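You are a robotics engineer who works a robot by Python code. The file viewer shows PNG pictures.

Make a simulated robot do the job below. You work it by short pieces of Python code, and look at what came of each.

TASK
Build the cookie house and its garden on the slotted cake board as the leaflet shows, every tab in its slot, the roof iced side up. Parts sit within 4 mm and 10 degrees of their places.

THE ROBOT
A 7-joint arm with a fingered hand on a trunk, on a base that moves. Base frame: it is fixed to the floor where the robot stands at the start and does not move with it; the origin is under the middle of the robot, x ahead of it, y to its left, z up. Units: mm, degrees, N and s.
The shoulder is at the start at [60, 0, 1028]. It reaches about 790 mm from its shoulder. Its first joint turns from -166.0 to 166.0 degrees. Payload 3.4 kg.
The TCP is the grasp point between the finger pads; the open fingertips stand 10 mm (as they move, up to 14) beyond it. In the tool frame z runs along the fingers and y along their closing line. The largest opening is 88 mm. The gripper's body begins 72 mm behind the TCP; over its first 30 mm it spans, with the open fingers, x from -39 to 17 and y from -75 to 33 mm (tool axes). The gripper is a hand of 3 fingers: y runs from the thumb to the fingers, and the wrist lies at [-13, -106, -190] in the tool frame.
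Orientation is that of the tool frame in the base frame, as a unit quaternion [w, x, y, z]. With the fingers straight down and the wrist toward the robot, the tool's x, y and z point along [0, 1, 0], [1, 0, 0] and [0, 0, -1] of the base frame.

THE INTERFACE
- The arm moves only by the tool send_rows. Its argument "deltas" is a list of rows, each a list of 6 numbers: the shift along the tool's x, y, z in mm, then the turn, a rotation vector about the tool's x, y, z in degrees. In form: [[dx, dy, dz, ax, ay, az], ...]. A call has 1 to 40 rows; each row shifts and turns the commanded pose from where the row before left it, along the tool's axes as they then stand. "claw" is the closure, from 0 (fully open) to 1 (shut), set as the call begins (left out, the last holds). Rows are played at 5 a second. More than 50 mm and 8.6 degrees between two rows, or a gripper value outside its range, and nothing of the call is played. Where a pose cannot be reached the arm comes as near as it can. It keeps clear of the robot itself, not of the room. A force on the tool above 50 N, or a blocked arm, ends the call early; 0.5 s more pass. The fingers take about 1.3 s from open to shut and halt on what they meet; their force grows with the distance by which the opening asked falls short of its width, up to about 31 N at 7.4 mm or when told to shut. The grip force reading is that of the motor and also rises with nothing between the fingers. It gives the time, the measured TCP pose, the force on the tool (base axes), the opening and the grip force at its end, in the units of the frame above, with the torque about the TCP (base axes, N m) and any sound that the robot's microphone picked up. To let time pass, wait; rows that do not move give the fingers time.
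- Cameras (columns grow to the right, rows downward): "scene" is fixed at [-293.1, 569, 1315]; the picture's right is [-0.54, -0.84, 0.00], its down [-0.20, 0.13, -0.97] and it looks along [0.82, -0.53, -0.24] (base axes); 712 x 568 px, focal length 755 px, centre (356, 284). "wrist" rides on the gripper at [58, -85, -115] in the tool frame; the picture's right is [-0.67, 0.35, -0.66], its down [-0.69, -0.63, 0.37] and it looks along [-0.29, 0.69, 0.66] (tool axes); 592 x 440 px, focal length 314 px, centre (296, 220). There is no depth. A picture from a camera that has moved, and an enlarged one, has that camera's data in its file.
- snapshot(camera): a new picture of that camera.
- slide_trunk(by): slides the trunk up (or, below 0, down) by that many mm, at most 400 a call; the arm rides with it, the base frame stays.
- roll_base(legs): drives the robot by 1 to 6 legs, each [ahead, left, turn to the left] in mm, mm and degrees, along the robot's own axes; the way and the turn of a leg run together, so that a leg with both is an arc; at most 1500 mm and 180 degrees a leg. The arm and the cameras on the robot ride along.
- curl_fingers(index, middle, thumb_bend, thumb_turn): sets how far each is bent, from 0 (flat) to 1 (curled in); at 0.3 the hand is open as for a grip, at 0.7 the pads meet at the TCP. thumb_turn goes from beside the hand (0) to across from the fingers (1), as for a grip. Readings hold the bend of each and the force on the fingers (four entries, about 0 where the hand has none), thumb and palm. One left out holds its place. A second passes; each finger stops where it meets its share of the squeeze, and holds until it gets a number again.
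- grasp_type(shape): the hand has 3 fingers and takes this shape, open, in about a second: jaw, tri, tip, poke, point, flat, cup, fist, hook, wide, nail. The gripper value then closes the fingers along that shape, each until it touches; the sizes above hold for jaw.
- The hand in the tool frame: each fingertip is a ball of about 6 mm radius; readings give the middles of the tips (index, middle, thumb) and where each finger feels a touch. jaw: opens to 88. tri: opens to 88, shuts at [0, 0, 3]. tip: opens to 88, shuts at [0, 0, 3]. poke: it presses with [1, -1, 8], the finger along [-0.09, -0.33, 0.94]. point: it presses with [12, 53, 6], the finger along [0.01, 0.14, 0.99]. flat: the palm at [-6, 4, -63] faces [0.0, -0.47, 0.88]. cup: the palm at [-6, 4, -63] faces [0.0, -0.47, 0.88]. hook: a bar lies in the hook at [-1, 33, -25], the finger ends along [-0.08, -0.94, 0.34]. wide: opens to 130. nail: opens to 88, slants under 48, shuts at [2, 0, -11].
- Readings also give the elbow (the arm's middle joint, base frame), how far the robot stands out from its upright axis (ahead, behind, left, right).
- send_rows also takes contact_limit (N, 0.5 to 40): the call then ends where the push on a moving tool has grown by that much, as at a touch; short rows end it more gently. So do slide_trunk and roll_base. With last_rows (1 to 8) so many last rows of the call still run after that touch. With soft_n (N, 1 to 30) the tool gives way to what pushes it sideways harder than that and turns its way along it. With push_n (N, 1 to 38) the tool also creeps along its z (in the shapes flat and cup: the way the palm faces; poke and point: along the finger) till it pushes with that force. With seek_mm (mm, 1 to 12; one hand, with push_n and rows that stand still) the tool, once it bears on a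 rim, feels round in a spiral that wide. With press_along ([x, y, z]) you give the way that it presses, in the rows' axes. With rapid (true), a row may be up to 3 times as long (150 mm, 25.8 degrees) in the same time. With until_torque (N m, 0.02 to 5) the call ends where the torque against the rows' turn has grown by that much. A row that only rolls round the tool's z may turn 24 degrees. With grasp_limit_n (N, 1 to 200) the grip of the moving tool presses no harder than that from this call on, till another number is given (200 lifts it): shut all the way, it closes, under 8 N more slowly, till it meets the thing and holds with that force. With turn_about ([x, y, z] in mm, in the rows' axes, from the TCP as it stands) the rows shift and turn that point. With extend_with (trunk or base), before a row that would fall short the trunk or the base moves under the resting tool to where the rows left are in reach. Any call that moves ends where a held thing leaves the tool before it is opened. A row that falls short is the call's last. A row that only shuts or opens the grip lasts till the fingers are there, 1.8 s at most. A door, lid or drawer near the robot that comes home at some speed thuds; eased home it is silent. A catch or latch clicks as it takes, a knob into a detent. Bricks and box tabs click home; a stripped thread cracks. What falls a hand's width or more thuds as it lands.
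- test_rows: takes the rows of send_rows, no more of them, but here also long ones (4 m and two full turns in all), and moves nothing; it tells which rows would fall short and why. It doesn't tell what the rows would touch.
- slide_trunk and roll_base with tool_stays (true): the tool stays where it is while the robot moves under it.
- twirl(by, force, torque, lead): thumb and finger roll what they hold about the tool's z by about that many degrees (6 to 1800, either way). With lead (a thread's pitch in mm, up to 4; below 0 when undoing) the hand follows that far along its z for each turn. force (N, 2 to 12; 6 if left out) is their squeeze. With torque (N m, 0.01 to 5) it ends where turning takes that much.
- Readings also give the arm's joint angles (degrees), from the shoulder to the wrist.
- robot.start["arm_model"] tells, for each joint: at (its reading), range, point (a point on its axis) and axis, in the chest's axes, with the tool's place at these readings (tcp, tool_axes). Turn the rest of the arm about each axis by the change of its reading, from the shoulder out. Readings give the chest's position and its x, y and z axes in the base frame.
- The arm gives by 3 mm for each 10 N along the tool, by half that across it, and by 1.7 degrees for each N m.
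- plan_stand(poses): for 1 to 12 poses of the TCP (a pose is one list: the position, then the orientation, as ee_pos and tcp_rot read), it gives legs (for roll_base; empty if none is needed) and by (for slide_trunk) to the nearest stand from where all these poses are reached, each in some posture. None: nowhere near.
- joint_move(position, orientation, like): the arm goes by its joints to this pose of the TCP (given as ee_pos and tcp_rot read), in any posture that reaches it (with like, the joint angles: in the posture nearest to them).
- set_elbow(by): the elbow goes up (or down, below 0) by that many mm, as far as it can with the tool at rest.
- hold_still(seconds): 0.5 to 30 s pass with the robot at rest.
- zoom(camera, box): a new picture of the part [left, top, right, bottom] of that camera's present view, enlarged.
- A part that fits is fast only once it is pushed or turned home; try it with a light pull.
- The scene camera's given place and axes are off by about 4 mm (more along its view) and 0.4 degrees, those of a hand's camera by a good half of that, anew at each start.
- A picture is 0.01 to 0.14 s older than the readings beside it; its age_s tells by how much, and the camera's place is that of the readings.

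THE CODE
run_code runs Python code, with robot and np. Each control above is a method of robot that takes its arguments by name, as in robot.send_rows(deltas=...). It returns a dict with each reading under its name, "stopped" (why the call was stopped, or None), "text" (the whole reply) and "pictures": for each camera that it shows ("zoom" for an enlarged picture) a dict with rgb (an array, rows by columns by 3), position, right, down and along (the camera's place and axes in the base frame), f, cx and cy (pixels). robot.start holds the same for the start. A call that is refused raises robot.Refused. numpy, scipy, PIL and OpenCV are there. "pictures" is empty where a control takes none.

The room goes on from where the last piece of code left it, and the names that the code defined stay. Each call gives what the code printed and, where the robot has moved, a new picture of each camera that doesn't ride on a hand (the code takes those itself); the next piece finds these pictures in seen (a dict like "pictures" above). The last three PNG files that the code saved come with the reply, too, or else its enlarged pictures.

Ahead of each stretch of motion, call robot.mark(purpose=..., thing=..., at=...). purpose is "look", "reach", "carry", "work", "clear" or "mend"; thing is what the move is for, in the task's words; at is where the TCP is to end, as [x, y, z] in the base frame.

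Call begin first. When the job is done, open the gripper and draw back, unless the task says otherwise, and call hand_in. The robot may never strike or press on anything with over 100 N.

Request:
begin()

```text
The code runs in /workdir/runs/start0.
clock: 0.0
ee_pos: [240.0, -300.4, 1145.5]
tcp_rot: [0.0, 0.707, 0.708, 0.0]
ft_force: [0.3, -0.7, 1.0]
ft_torque: [0.02, 0.02, 0.02]
width: 87.6
grasp_force: 0.0
shape: jaw
bend: [0.3, 0.3, 0.3, 0.97]
finger forces: [0.0, 0.0, 0.0, 0.0, 0.0, 0.0]
fingertips: [[4.6, 49.0, 2.0], [-8.5, 50.3, 2.9], [0.6, -49.7, 0.9]]
joint angles: [19.2, -8.7, -51.0, 93.1, 28.3, 80.1, -72.6]
elbow: [33.1, -19.0, 1290.1]
trunk travel left (down, up): [-501.0, 89.0]
robot x, y, heading: [3.0, -1.3, 0.2]
stands out: [304.0, 245.0, 239.0, 355.0]
chest position: [-0.3, 0.7, 1028.8]
chest axes: [[1.0, 0.0, 0.0008], [0.0, 1.0, -0.0001], [-0.0008, 0.0001, 1.0]]
at 0 s; pictures: scene
```

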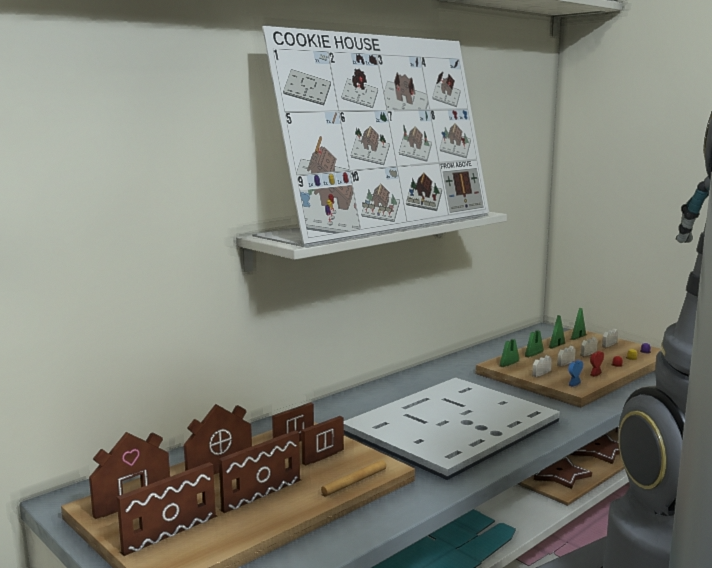

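```python
from PIL import Image
import os
print(robot.start.keys())
for k,v in robot.start.items():
    if k not in('pictures','text'): print(k,v)
def save(p,name):
    Image.fromarray(p['rgb']).save(name)
r=robot.zoom(camera='scene',box=[255,20,495,250]); p=r['pictures']['zoom']; save(p,'leaf.png'); print({k:v for k,v in p.items() if k!='rgb'},p['rgb'].shape)
r=robot.snapshot(camera='wrist'); p=r['pictures']['wrist']; save(p,'w.png'); print({k:v for k,v in p.items() if k!='rgb'})
```

```text
dict_keys(['stopped', 'text', 'clock', 'ee_pos', 'tcp_rot', 'ft_force', 'ft_torque', 'width', 'grasp_force', 'shape', 'bend', 'finger forces', 'fingertips', 'joint angles', 'elbow', 'trunk travel left (down, up)', 'robot x, y, heading', 'stands out', 'chest position', 'chest axes', 'pictures', 'arm_model'])
stopped None
clock 0.0
ee_pos [240.0, -300.4, 1145.5]
tcp_rot [0.0, 0.707, 0.708, 0.0]
ft_force [0.3, -0.7, 1.0]
ft_torque [0.02, 0.02, 0.02]
width 87.6
grasp_force 0.0
shape jaw
bend [0.3, 0.3, 0.3, 0.97]
finger forces [0.0, 0.0, 0.0, 0.0, 0.0, 0.0]
fingertips [[4.6, 49.0, 2.0], [-8.5, 50.3, 2.9], [0.6, -49.7, 0.9]]
joint angles [19.2, -8.7, -51.0, 93.1, 28.3, 80.1, -72.6]
elbow [33.1, -19.0, 1290.1]
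trunk travel left (down, up) [-501.0, 89.0]
robot x, y, heading [3.0, -1.3, 0.2]
stands out [304.0, 245.0, 239.0, 355.0]
chest position [-0.3, 0.7, 1028.8]
chest axes [[1.0, 0.0, 0.0008], [0.0, 1.0, -0.0001], [-0.0008, 0.0001, 1.0]]
arm_model {'at': [19.22, -8.68, -51.04, 93.14, 28.34, 80.14, -72.6], 'range': [[-164.0, 164.0], [-84.0, 118.0], [-147.0, 147.0], [2.0, 147.0], [-164.0, 164.0], [-115.0, 115.0], [-172.0, 172.0]], 'point': [[60.7, -0.1, -153.2], [60.9, -0.1, 0.3], [49.8, 3.7, 77.5], [35.3, -19.4, 261.0], [64.7, -112.9, 298.9], [136.2, -311.5, 307.4], [178.3, -311.5, 251.5]], 'axis': [[-0.0008, 0.0001, -1.0], [0.3292, 0.9443, -0.0001], [-0.1416, 0.0495, 0.9887], [0.9329, 0.3408, 0.1166], [0.3384, -0.9401, 0.0401], [0.7626, 0.299, 0.5737], [0.6011, 0.0002, -0.7992]], 'slides': [False, False, False, False, False, False, False], 'tcp': [241.9, -298.8, 117.5], 'tool_axes': [[-0.0001, 1.0, 0.0001], [1.0, 0.0001, -0.0009], [-0.0009, 0.0001, -1.0]]}
{'position': array([-293.1,  569. , 1315. ]), 'right': array([-0.5418, -0.8405,  0.    ]), 'down': array([-0.2003,  0.1291, -0.9712]), 'along': array([ 0.8163, -0.5262, -0.2383]), 'f': 1864.8, 'cx': 309.1, 'cy': 652.0, 'age_s': 0.027} (568, 712, 3)
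{'position': array([ 153.9, -241. , 1258.5]), 'right': array([ 0.3494, -0.6691,  0.656 ]), 'down': array([-0.6288, -0.6864, -0.3652]), 'along': array([ 0.6947, -0.2849, -0.6605]), 'f': 314.4, 'cx': 296.0, 'cy': 220.0, 'age_s': 0.048}
at 0 s; pictures: leaf.png, w.png
```

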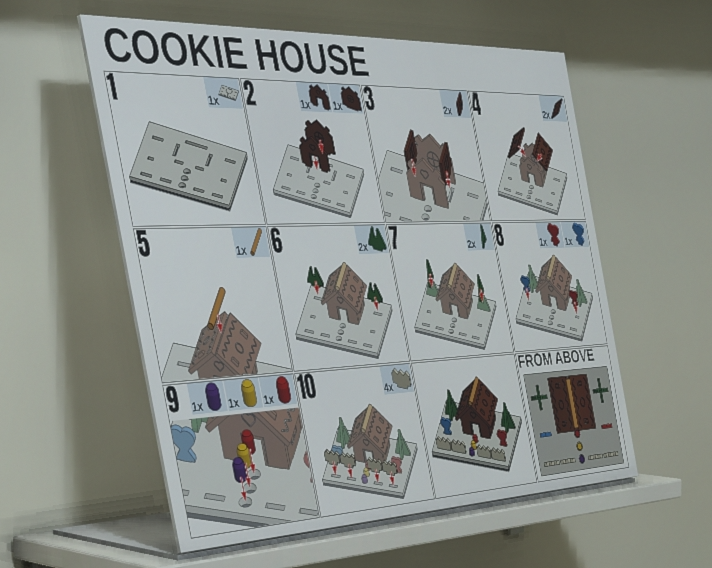

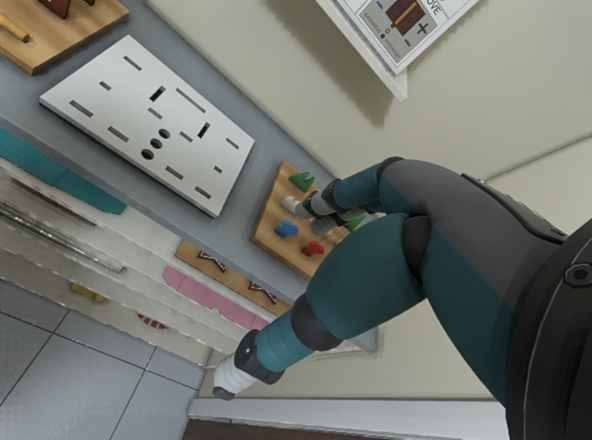

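```python
def Z(cam,box,name=None):
    r=robot.zoom(camera=cam,box=list(box)); p=r['pictures']['zoom']
    if name: save(p,name)
    return p
Z('scene',[272,45,382,125],'a.png')
Z('scene',[365,45,475,125],'b.png')
Z('scene',[280,105,392,185],'c.png')
```

```text
at 0 s; pictures: a.png, b.png, c.png
```

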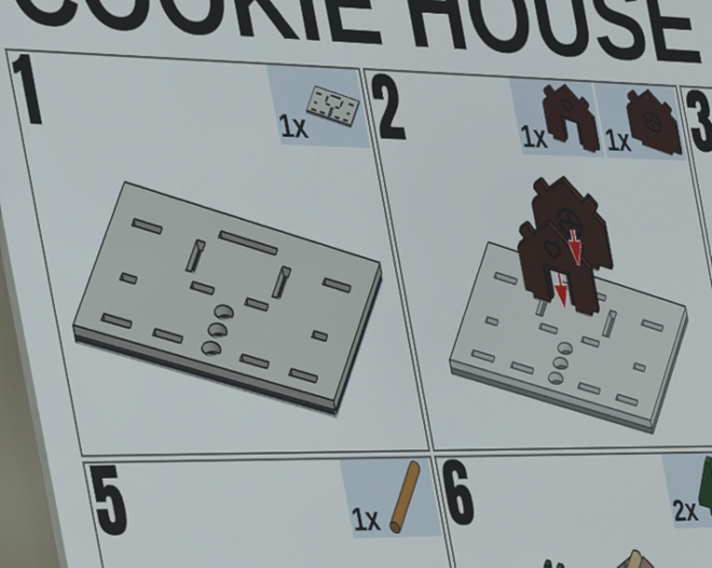

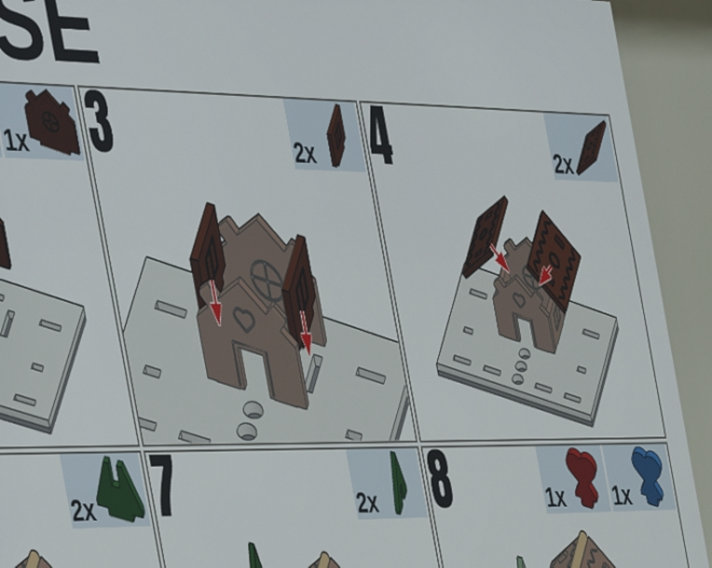

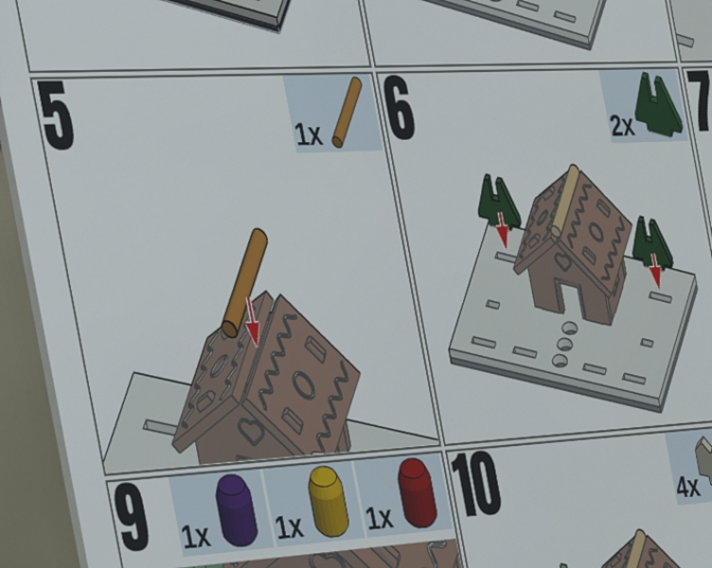

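```python
Z('scene',[380,100,490,175],'a.png')
Z('scene',[290,162,405,245],'b.png')
Z('scene',[390,150,495,225],'c.png')
```

```text
at 0 s; pictures: a.png, b.png, c.png
```

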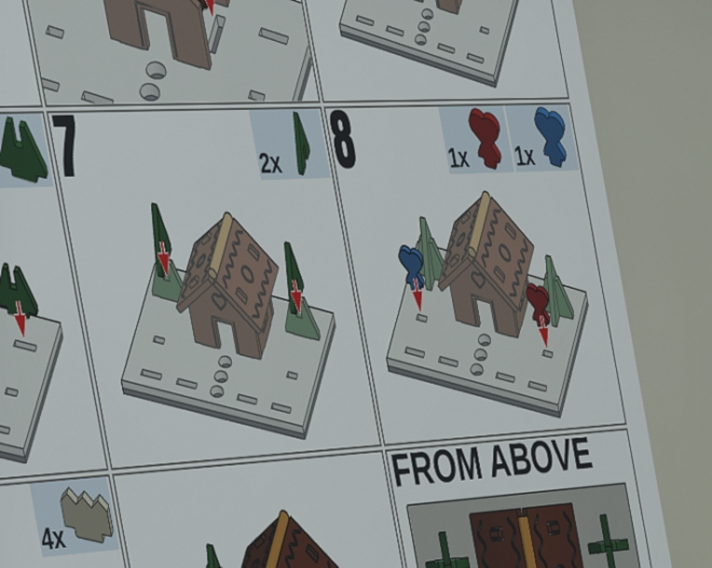

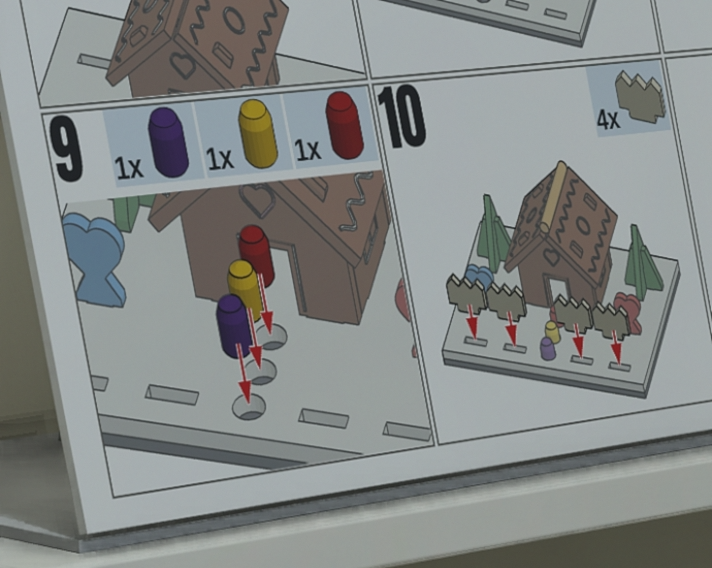

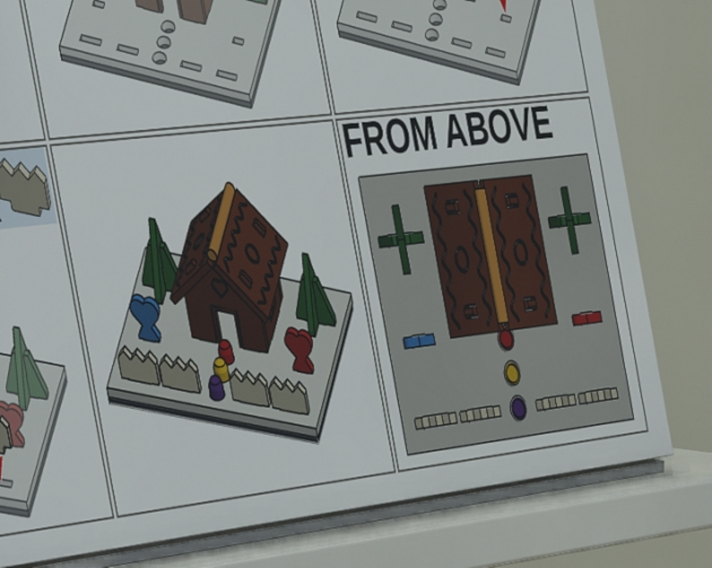

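```python
Z('scene',[60,380,290,568],'a.png')
Z('scene',[330,340,570,500],'b.png')
Z('scene',[470,290,670,420],'c.png')
```

```text
at 0 s; pictures: a.png, b.png, c.png
```

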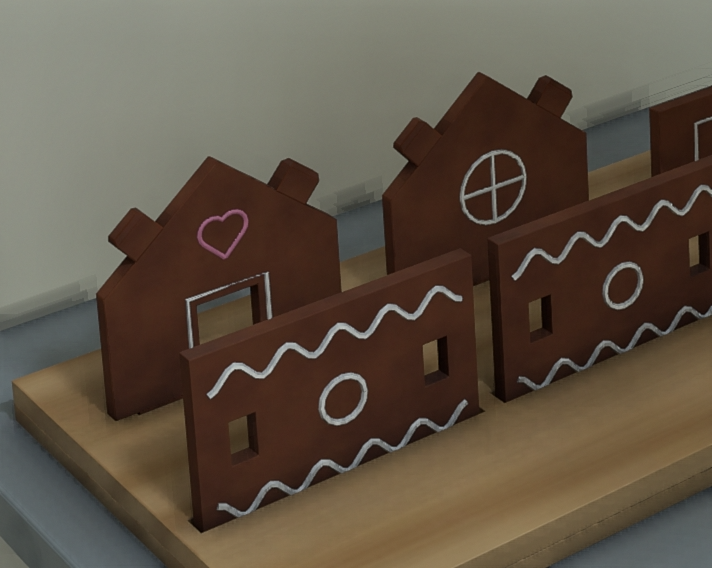

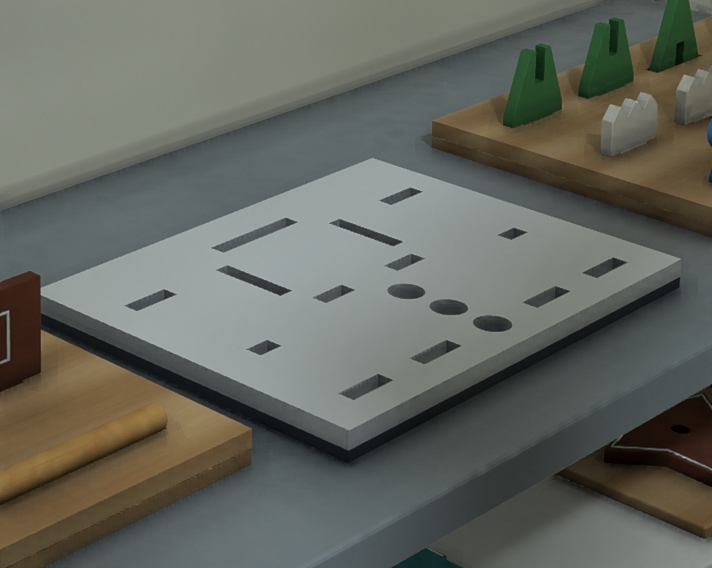

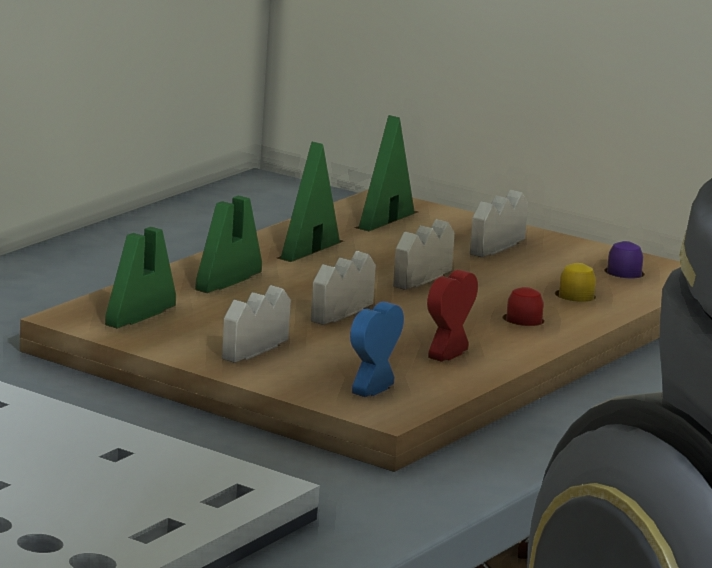

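```python
import cv2, pickle
from scipy.spatial.transform import Rotation as Rot
from scipy.optimize import least_squares
np.set_printoptions(precision=2,suppress=True,linewidth=160)
def ray(p,u,v):
    d=np.array(p['along'])+np.array(p['right'])*(u-p['cx'])/p['f']+np.array(p['down'])*(v-p['cy'])/p['f']
    return np.array(p['position'],float),d/np.linalg.norm(d)
def proj(p,X):
    X=np.asarray(X,float)-p['position']
    z=X@p['along']
    return np.stack([p['cx']+p['f']*(X@p['right'])/z,p['cy']+p['f']*(X@p['down'])/z],-1)
def onz(p,u,v,z):
    o,d=ray(p,u,v); return o+d*(z-o[2])/d[2]
def onplane(p,u,v,P,n):
    o,d=ray(p,u,v); n=np.array(n,float); return o+d*((np.array(P)-o)@n)/(d@n)
def tri(*obs):
    A=np.zeros((3,3));b=np.zeros(3);rs=[]
    for p,u,v in obs:
        o,d=ray(p,u,v);M=np.eye(3)-np.outer(d,d);A+=M;b+=M@o;rs.append((o,M))
    X=np.linalg.solve(A,b)
    return X,[round(float(np.linalg.norm(M@(X-o))),2) for o,M in rs]
W0=Z('wrist',[25,25,285,225],'a.png')
S0=Z('scene',[335,340,570,500],'b.png')
W0b=Z('wrist',[230,140,390,290],'c.png')
for p in (W0,S0,W0b): print({k:v for k,v in p.items() if k!='rgb'},p['rgb'].shape)
```

```text
{'position': array([ 153.9, -241. , 1258.5]), 'right': array([ 0.35, -0.67,  0.66]), 'down': array([-0.63, -0.69, -0.37]), 'along': array([ 0.69, -0.28, -0.66]), 'f': 691.6, 'cx': 606.2, 'cy': 429.0, 'age_s': 0.048} (440, 592, 3)
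{'position': array([-293.1,  569. , 1315. ]), 'right': array([-0.54, -0.84,  0.  ]), 'down': array([-0.2 ,  0.13, -0.97]), 'along': array([ 0.82, -0.53, -0.24]), 'f': 2287.8, 'cx': 63.6, 'cy': -128.1, 'age_s': 0.027} (568, 712, 3)
{'position': array([ 153.9, -241. , 1258.5]), 'right': array([ 0.35, -0.67,  0.66]), 'down': array([-0.63, -0.69, -0.37]), 'along': array([ 0.69, -0.28, -0.66]), 'f': 922.2, 'cx': 254.9, 'cy': 234.7, 'age_s': 0.048} (440, 592, 3)
at 0 s; pictures: a.png, b.png, c.png
```

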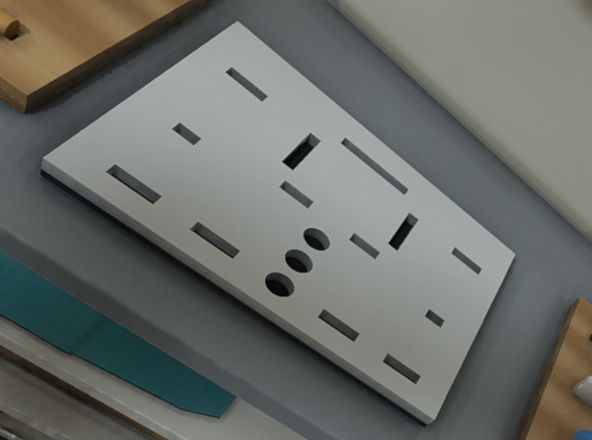

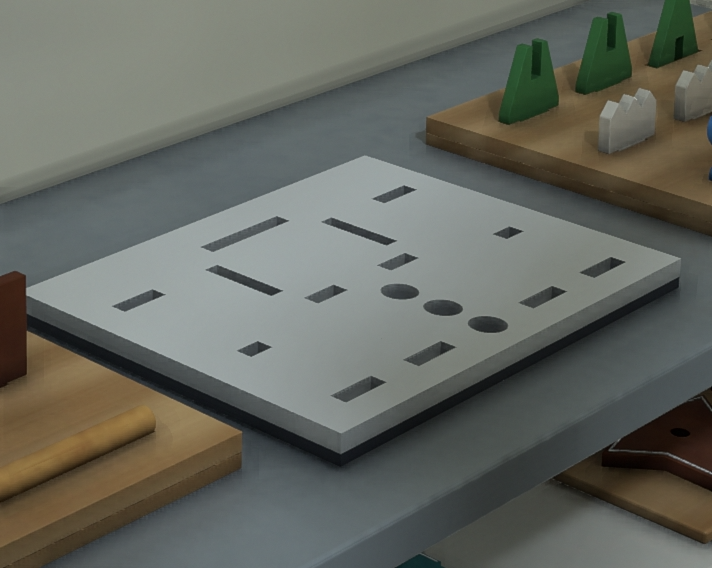

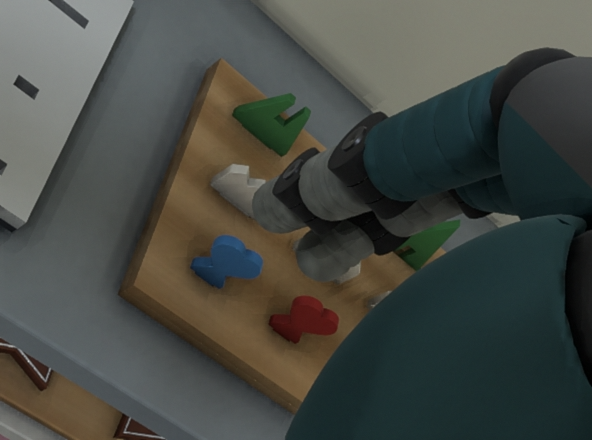

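```python
pts={'FL':((43,158),(341,433)),'BL':((238,21.5),(24,289)),'BR':((516,254.5),(365,155.5)),'FR':((433,420),(681,259.5)),
'h1':((316.5,239),(399.5,291.5)),'h2':((298.5,261),(443,307.5)),'h3':((279,284.5),(488,324.5)),
'treeL':((246.5,84),(139,300)),'treeR':((466.5,261),(394.5,194)),'figL':((186.5,133.5),(254,349)),'figR':((434.5,318),(508,232.5)),
'back':((375,166),(245,234)),'dl':((297,194),(326,293.5)),'dr':((364.5,245.5),(398,261)),'sl':((301,151),(244,280)),'sr':((403,232),(359,231.5)),
'f1':((133.5,184),(358.5,389)),'f2':((215,240),(429.5,353.5)),'f3':((338.5,325.5),(543,297)),'f4':((401.5,368),(603,267.5))}
B={}
for k,(a,b) in pts.items():
    X,e=tri((W0,*a),(S0,*b));B[k]=X;print(k,X,e)
```

```text
FL [414.55 -30.47 836.89] [2.35, 2.35]
BL [614.92   8.58 839.25] [2.01, 2.01]
BR [ 667.74 -257.35  839.21] [2.7, 2.7]
FR [ 464.81 -297.6   838.66] [3.58, 3.58]
h1 [ 513.52 -149.67  838.1 ] [2.76, 2.76]
h2 [ 487.27 -154.95  838.18] [2.83, 2.83]
h3 [ 460.97 -160.11  838.12] [2.97, 2.97]
treeL [575.43 -34.18 837.83] [2.07, 2.07]
treeR [ 612.23 -231.74  839.47] [2.73, 2.73]
figL [501.52 -49.13 837.37] [2.4, 2.4]
figR [ 538.5  -246.74  839.25] [3.12, 3.12]
back [ 613.56 -128.91  838.42] [2.5, 2.5]
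dl [ 531.42 -117.04  838.23] [2.72, 2.72]
dr [ 541.47 -172.86  839.01] [2.81, 2.81]
sl [566.09 -92.39 838.15] [2.21, 2.21]
sr [ 582.9  -181.87  838.48] [2.43, 2.43]
f1 [442.76 -63.87 837.35] [2.58, 2.58]
f2 [ 452.81 -115.49  837.63] [2.8, 2.8]
f3 [ 469.47 -204.76  838.49] [3.15, 3.15]
f4 [ 479.15 -255.71  839.15] [3.79, 3.79]
at 0 s; pictures: none, as the robot has not moved
```

```python
th=np.radians(10.8); U=np.array([np.cos(th),np.sin(th),0]); V=np.array([-np.sin(th),np.cos(th),0]); EZ=np.array([0,0,1.])
C0=(B['FL']+B['BL']+B['BR']+B['FR'])/4; print(C0)
for k,X in B.items(): print(k,np.array([(X-C0)@U,(X-C0)@V]))
def rect(p,O,a,b,ra,rb,s=4,grid=10):
    # picture of plane O+a*i+b*j ; columns along a (ra), rows along -b (rb)
    ii=np.arange(ra[0],ra[1],1/s); jj=np.arange(rb[1],rb[0],-1/s)
    P=np.array(O)+ii[None,:,None]*np.array(a)+jj[:,None,None]*np.array(b)
    uv=proj(p,P).astype(np.float32)
    im=cv2.remap(p['rgb'],uv[...,0]-0.5,uv[...,1]-0.5,cv2.INTER_CUBIC)
    if grid:
        im=im.copy()
        for g in np.arange(np.ceil(ra[0]/grid)*grid,ra[1],grid):
            x=int(round((g-ra[0])*s)); cv2.line(im,(x,0),(x,6),(255,255,0),1); cv2.putText(im,str(int(g)),(x-8,18),0,0.33,(255,255,0),1)
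            for h in np.arange(np.ceil(rb[0]/grid)*grid,rb[1],grid):
                y=int(round((rb[1]-h)*s)); cv2.circle(im,(x,y),1,(0,255,255),-1)
        for h in np.arange(np.ceil(rb[0]/grid)*grid,rb[1],grid):
            y=int(round((rb[1]-h)*s)); cv2.line(im,(0,y),(6,y),(255,255,0),1); cv2.putText(im,str(int(h)),(8,y+4),0,0.33,(255,255,0),1)
    return im
def sv(im,name): Image.fromarray(im).save(name)
SG1=Z('scene',[75,420,225,560],'a.png'); SG2=Z('scene',[175,395,325,520],'b.png'); SG3=Z('scene',[260,390,420,510],'c.png')
```

```text
[ 540.51 -144.21  838.5 ]
FL [-102.41  135.32]
BL [101.73 136.14]
BR [ 103.78 -134.98]
FR [-103.09 -136.49]
h1 [-27.53  -0.31]
h2 [-54.3   -0.57]
h3 [-81.11  -0.72]
treeL [ 54.92 101.54]
treeR [ 54.05 -99.42]
figL [-20.48 100.7 ]
figR [ -21.19 -100.33]
back [74.62  1.34]
dl [-3.84 28.39]
dr [ -4.42 -28.32]
sl [34.84 46.11]
sr [ 34.59 -44.94]
f1 [-80.96  97.23]
f2 [-80.76  44.65]
f3 [-81.13 -46.16]
f4 [-81.16 -98.03]
at 0 s; pictures: a.png, b.png, c.png
```

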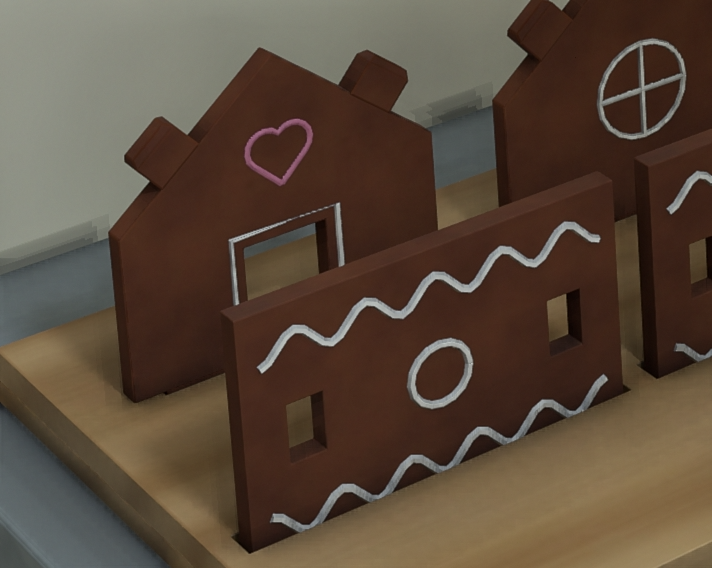

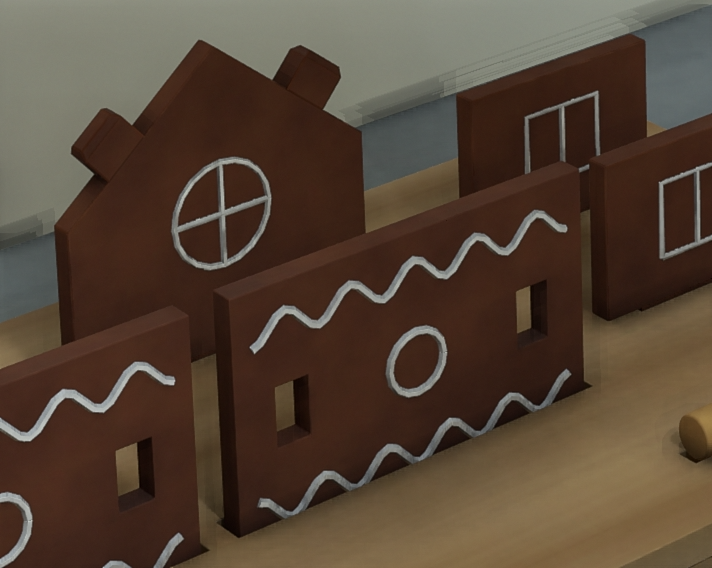

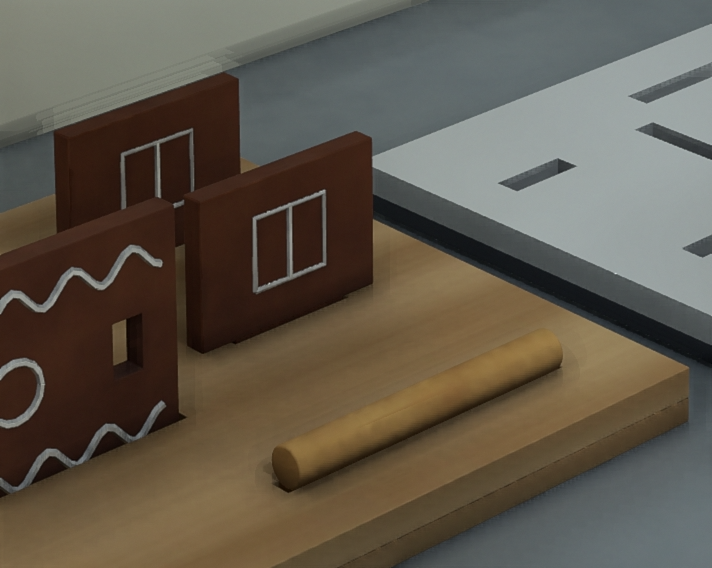

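```python
def uvz(X): X=np.array(X)-C0; return np.array([X@U,X@V,X[2]+C0[2]])
def xyz(u,v,z): P=C0+u*U+v*V; P[2]=z; return P
print('rack corner',tri((W0,25,94),(SG3,689,368)), 'r corner', tri((W0b,121,292),(S0,700,208)))
X,e=tri((W0,25,94),(SG3,689,368)); print(uvz(X))
X,e=tri((W0b,220,58.5),(S0,426,119)); print(uvz(X),e)
ZR=840
for nm,p,a in [('g1 bl',SG1,(133,402)),('r1 bl',SG1,(249,552)),('r1 br',SG1,(623,391)),('r2 bl',SG2,(239,536)),('r2 br',SG2,(584,387)),('w bl',SG3,(202,352)),('w br',SG3,(372,283)),('g2',SG2,(215,354))]:
    print(nm,uvz(onz(p,*a,ZR)))
```

```text
rack corner (array([438.65,   5.71, 837.06]), [2.31, 2.31]) r corner (array([ 496.54, -364.25,  832.54]), [10.18, 10.18])
[-71.96 166.35 837.06]
[ 117.7  -210.4   839.21] [2.78, 2.78]
g1 bl [ 94.84 533.12 840.  ]
r1 bl [  3.86 543.64 840.  ]
r1 br [  2.9  428.09 840.  ]
r2 bl [  2.41 416.66 840.  ]
r2 br [  1.64 301.43 840.  ]
w bl [ 28.15 270.56 840.  ]
w br [ 26.68 202.57 840.  ]
g2 [ 89.81 365.94 840.  ]
at 0 s; pictures: none, as the robot has not moved
```

```python
ZR=837.3
for nm,p,a in [('g1 bl',SG1,(133,402)),('r1 bl',SG1,(249,552)),('r1 br',SG1,(623,391)),('r2 bl',SG2,(239,536)),('r2 br',SG2,(584,387)),('w bl',SG3,(202,352)),('w br',SG3,(372,283)),('g2',SG2,(215,354)),('rod l',SG3,(290,491)),('rod r',SG3,(562,368))]:
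    print(nm,uvz(onz(p,*a,ZR)), onz(p,*a,ZR))
sv(rect(SG1,xyz(99,0,0),-V,EZ,(-545,-415),(825,950),s=5),'a.png')
sv(rect(SG1,xyz(7.5,0,0),-V,EZ,(-555,-415),(825,925),s=5),'b.png')
sv(rect(SG3,xyz(32,0,0),-V,EZ,(-285,-185),(825,905),s=6),'c.png')
```

```text
g1 bl [ 99.27 531.28 837.3 ] [538.47 396.26 837.3 ]
r1 bl [  7.78 541.86 837.3 ] [446.62 389.51 837.3 ]
r1 br [  6.81 425.65 837.3 ] [467.44 275.18 837.3 ]
r2 bl [  6.32 414.16 837.3 ] [469.11 263.8  837.3 ]
r2 br [  5.54 298.27 837.3 ] [490.06 149.81 837.3 ]
w bl [ 32.21 267.22 837.3 ] [522.07 124.32 837.3 ]
w br [ 30.73 198.86 837.3 ] [533.43  56.88 837.3 ]
g2 [ 94.21 363.15 837.3 ] [565.   230.17 837.3 ]
rod l [-47.65 302.16 837.3 ] [437.08 143.67 837.3 ]
rod r [-49.73 195.9  837.3 ] [454.95  38.9  837.3 ]
at 0 s; pictures: a.png, b.png, c.png
```

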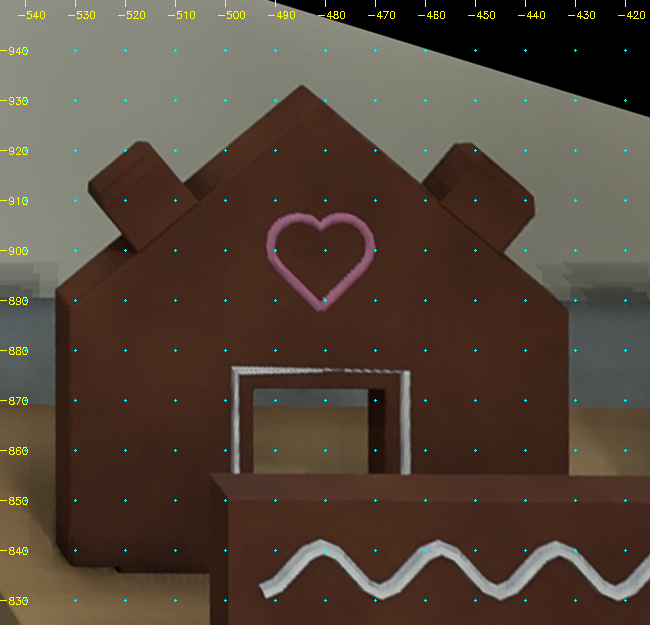

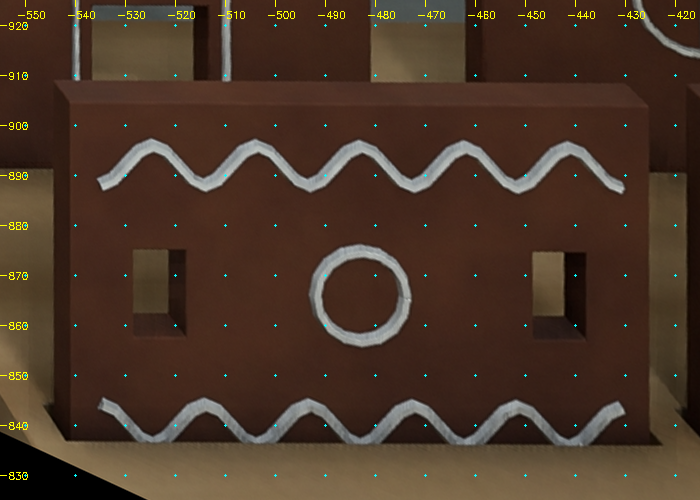

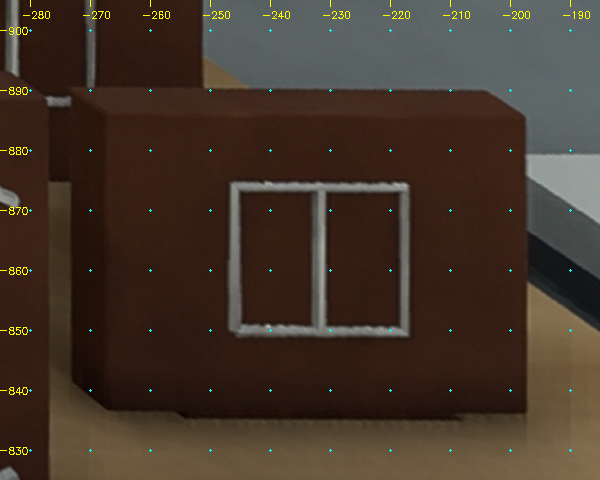

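```python
Wf=robot.snapshot(camera='wrist')['pictures']['wrist']; Sf=robot.snapshot(camera='scene')['pictures']['scene']
X,e=tri((Wf,403,99),(Sf,507,219)); print('shelf corner',X,uvz(X),e)
print('shelf left',uvz(onz(Sf,295,259,X[2])),uvz(onz(Sf,237,246,X[2])))
print('table front',uvz(onz(Sf,500,492,818)),uvz(onz(Sf,620,418,818)))
SR=Z('scene',[470,290,670,420],'c.png')
for nm,a in [('tb1 l',(113,327)),('tb1 r',(176,306)),('tb2 l',(204,292)),('tb2 r',(262,272)),('tt1 l',(288,260)),('tt1 r',(339,242)),('tt2 l',(366,230)),('tt2 r',(415,212)),('f1 l',(236,362)),('f1 r',(290,342)),('f2 l',(324,324)),('f2r',(375,304)),('f3 l',(407,289)),('f3 r',(454,272)),('f4 l',(483,256)),('f4 r',(527,241)),('blue',(378,391)),('red',(452,355)),('gr',(524,319)),('gy',(576,294)),('gp',(625,273)),('c1',(21,320)),('c2',(395,436))]:
    P=onz(SR,*a,839); print(nm,uvz(P),P)
def quat(R):
    q=Rot.from_matrix(R).as_quat(); return [q[3],q[0],q[1],q[2]]
def mat(q): return Rot.from_quat([q[1],q[2],q[3],q[0]]).as_matrix()
def Rz(a): return Rot.from_euler('z',a,degrees=True).as_matrix()
def Rax(ax,a): ax=np.array(ax,float); return Rot.from_rotvec(ax/np.linalg.norm(ax)*np.radians(a)).as_matrix()
RD=np.array([V,U,-EZ]).T
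def ps(poses): return robot.plan_stand(poses=[list(map(float,p))+list(map(float,quat(R))) for p,R in poses])
for nm,poses in [('g1',[(xyz(103,481,912),RD)]),('board',[(xyz(75,0,912),RD),(xyz(-81,0,850),RD)]),('far',[(xyz(90,-420,880),RD),(xyz(-30,-430,850),RD)])]:
    r=ps(poses); print(nm,r['text'])
```

```text
shelf corner [ 664.26 -361.44 1112.9 ] [  80.85 -236.57 1112.9 ] [2.09, 2.09]
shelf left [  64.47  252.09 1112.9 ] [ 190.34  255.04 1112.9 ]
table front [-170.17  107.43  818.  ] [-162.98 -225.01  818.  ]
tb1 l [  74.86 -234.73  839.  ] [ 658.02 -360.75  839.  ]
tb1 r [  71.05 -285.    839.  ] [ 663.7  -410.85  839.  ]
tb2 l [  73.55 -314.39  839.  ] [ 671.67 -439.25  839.  ]
tb2 r [  70.51 -365.05  839.  ] [ 678.17 -489.58  839.  ]
tt1 l [  71.97 -393.03  839.  ] [ 684.85 -516.79  839.  ]
tt1 r [  69.57 -441.34  839.  ] [ 691.54 -564.69  839.  ]
tt2 l [  70.67 -471.77  839.  ] [ 698.33 -594.38  839.  ]
tt2 r [  68.96 -522.64  839.  ] [ 706.18 -644.67  839.  ]
f1 l [   3.03 -237.38  839.  ] [ 587.96 -376.82  839.  ]
f1 r [   0.14 -281.34  839.  ] [ 593.37 -420.54  839.  ]
f2 l [   2.63 -317.05  839.  ] [ 602.49 -455.15  839.  ]
f2r [   0.71 -363.36  839.  ] [ 609.29 -501.    839.  ]
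f3 l [   1.51 -397.01  839.  ] [ 616.38 -533.9   839.  ]
f3 r [  -1.57 -440.73  839.  ] [ 621.55 -577.42  839.  ]
f4 l [   1.24 -477.3   839.  ] [ 631.16 -612.82  839.  ]
f4 r [  -2.56 -519.66  839.  ] [ 635.36 -655.15  839.  ]
blue [ -66.05 -253.4   839.  ] [ 523.11 -405.5   839.  ]
red [ -65.72 -323.7   839.  ] [ 536.6  -474.49  839.  ]
gr [ -64.66 -398.58  839.  ] [ 551.68 -547.85  839.  ]
gy [ -64.6 -454.8  839. ] [ 562.27 -603.06  839.  ]
gp [ -66.55 -506.52  839.  ] [ 570.05 -654.23  839.  ]
c1 [ 113.88 -208.95  839.  ] [ 691.52 -328.12  839.  ]
c2 [-101.2  -208.73  839.  ] [ 480.21 -368.2   839.  ]
g1 legs: [[0.0, 75.0, 0.0]]
by: 0.0
board legs: [[75.0, -75.0, 0.0]]
by: 0.0
far legs: [[150.0, -450.0, 0.0]]
by: 0.0
at 0 s; pictures: scene, c.png
```

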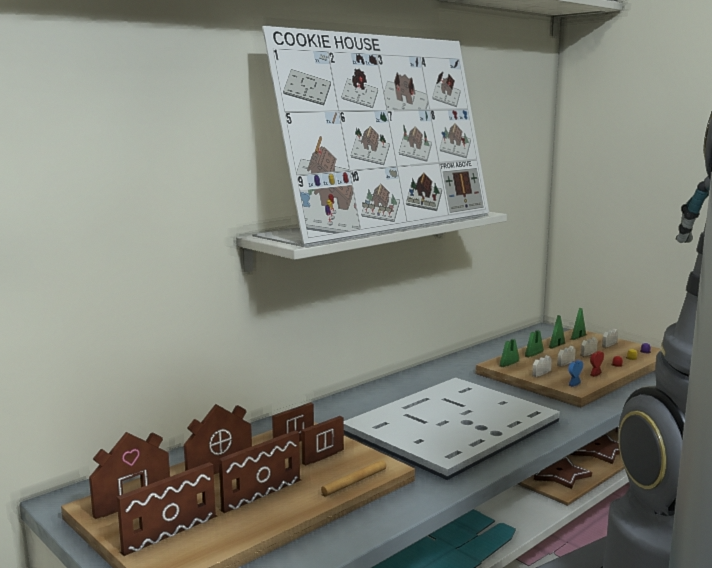

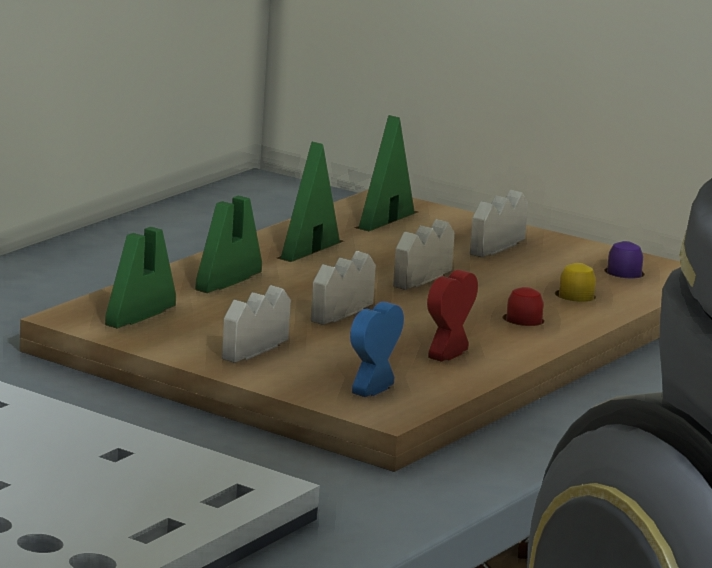

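```python
AM=robot.start['arm_model']
Q0=np.array(AM['at']);PT=np.array(AM['point']);AX=np.array(AM['axis']);AX/=np.linalg.norm(AX,axis=1)[:,None];RG=np.array(AM['range'])
def fk(q):
    R=np.eye(3);t=np.zeros(3);pts=[]
    for i in range(7):
        pts.append(R@PT[i]+t)
        Ri=Rot.from_rotvec(AX[i]*np.radians(q[i]-Q0[i])).as_matrix()
        t=t+R@(PT[i]-Ri@PT[i]);R=R@Ri
    return R@np.array(AM['tcp'])+t,R@np.array(AM['tool_axes']).T,np.array(pts)
for q4 in (2,10,20,40,60,93):
    q=Q0.copy();q[3]=q4;_,_,P=fk(q);print(q4,np.linalg.norm(P[5]-P[1]))
ST=dict(robot.start)
def cur(): return np.array(ST['ee_pos'],float),mat(ST['tcp_rot'])
def rows_from(poses,start=None):
    p,R=start or cur();rows=[]
    for p2,R2 in poses:
        rows.append([float(x) for x in list(R.T@(np.array(p2)-p))+list(np.degrees(Rot.from_matrix(R.T@R2).as_rotvec()))]);p,R=np.array(p2),R2
    return rows
for nm,poses in [('g1',[(xyz(-100,200,1050),RD),(xyz(103,481,960),RD),(xyz(103,481,912),RD)]),('board',[(xyz(-100,0,1000),RD),(xyz(75,0,950),RD),(xyz(75,0,912),RD),(xyz(-81,0,850),RD)])]:
    r=robot.test_rows(deltas=rows_from(poses)); print(nm,r['text'])
```

```text
2 572.1518777970522
10 574.8537963513913
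20 574.3222173858469
40 560.2833769309639
60 529.3638708347396
93 444.23485573522936
g1 every row is in reach
fingertips at the last pose, as now bent (base frame): [[601.0, 363.0, 910.0], [604.0, 349.0, 909.0], [504.0, 340.0, 911.0]]
board every row is in reach
fingertips at the last pose, as now bent (base frame): [[509.0, -144.0, 848.0], [513.0, -157.0, 847.0], [413.0, -167.0, 849.0]]
at 0 s; pictures: scene
```

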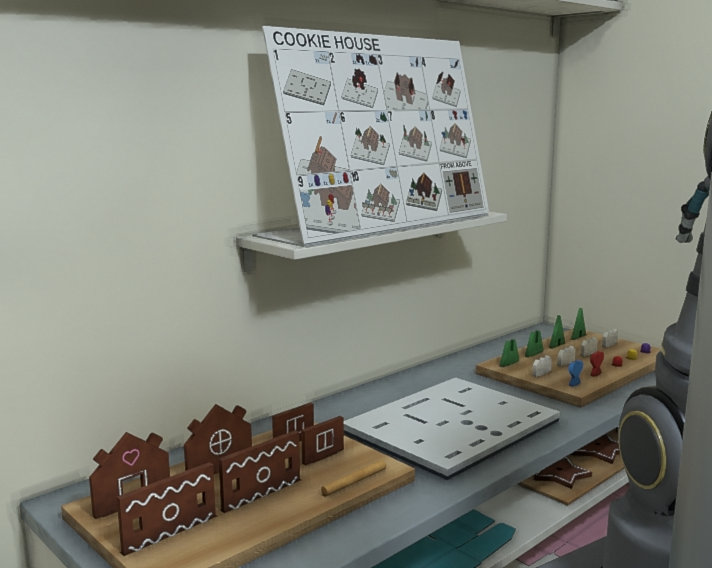

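```python
import time
SZ={'wrist':(592,440),'scene':(712,568)}
def mosaic(cam,box,k=4):
    """hi-res picture of box (full-view pixels) from tiles enlarged k times"""
    w,h=SZ[cam]; tw,thh=w/k,h/k
    base=robot.snapshot(camera=cam)['pictures'][cam]
    l,t,r,b=[int(round(x)) for x in box]; l=max(l,0);t=max(t,0);r=min(r,w);b=min(b,h)
    out=np.zeros(((b-t)*k,(r-l)*k,3),np.uint8)
    P=dict(base);P['f']=base['f']*k;P['cx']=(base['cx']-l)*k;P['cy']=(base['cy']-t)*k
    nx=int(np.ceil((r-l)/(tw-2)));ny=int(np.ceil((b-t)/(thh-2)))
    for i in range(nx):
        for j in range(ny):
            x0=min(max(l+i*(tw-2)-1,0),w-tw);y0=min(max(t+j*(thh-2)-1,0),h-thh)
            z=robot.zoom(camera=cam,box=[x0,y0,x0+tw,y0+thh])['pictures']['zoom']
            s=P['f']/z['f']
            M=np.array([[s,0,P['cx']-s*z['cx']+0.5*s-0.5],[0,s,P['cy']-s*z['cy']+0.5*s-0.5]])
            im=cv2.warpAffine(z['rgb'],M,out.shape[1::-1],flags=cv2.INTER_LINEAR)
            m=np.zeros(z['rgb'].shape[:2],np.uint8);m[1:-1,1:-1]=255
            m=cv2.warpAffine(m,M,out.shape[1::-1],flags=cv2.INTER_NEAREST)>0
            out[m]=im[m]
    P['rgb']=out;P['cam']=cam;P['tcp']=cur()
    return P
t=time.time()
MW0=mosaic('wrist',[30,25,270,225],4); MS0=mosaic('scene',[335,368,570,490],4)
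print(time.time()-t)
sv(rect(MW0,xyz(0,0,838.3),-V,U,(-145,145),(-110,110),s=4),'a.png')
sv(rect(MS0,xyz(0,0,838.3),-V,U,(-145,145),(-110,110),s=4),'b.png')
```

```text
6.3589396476745605
at 0 s; pictures: a.png, b.png
```

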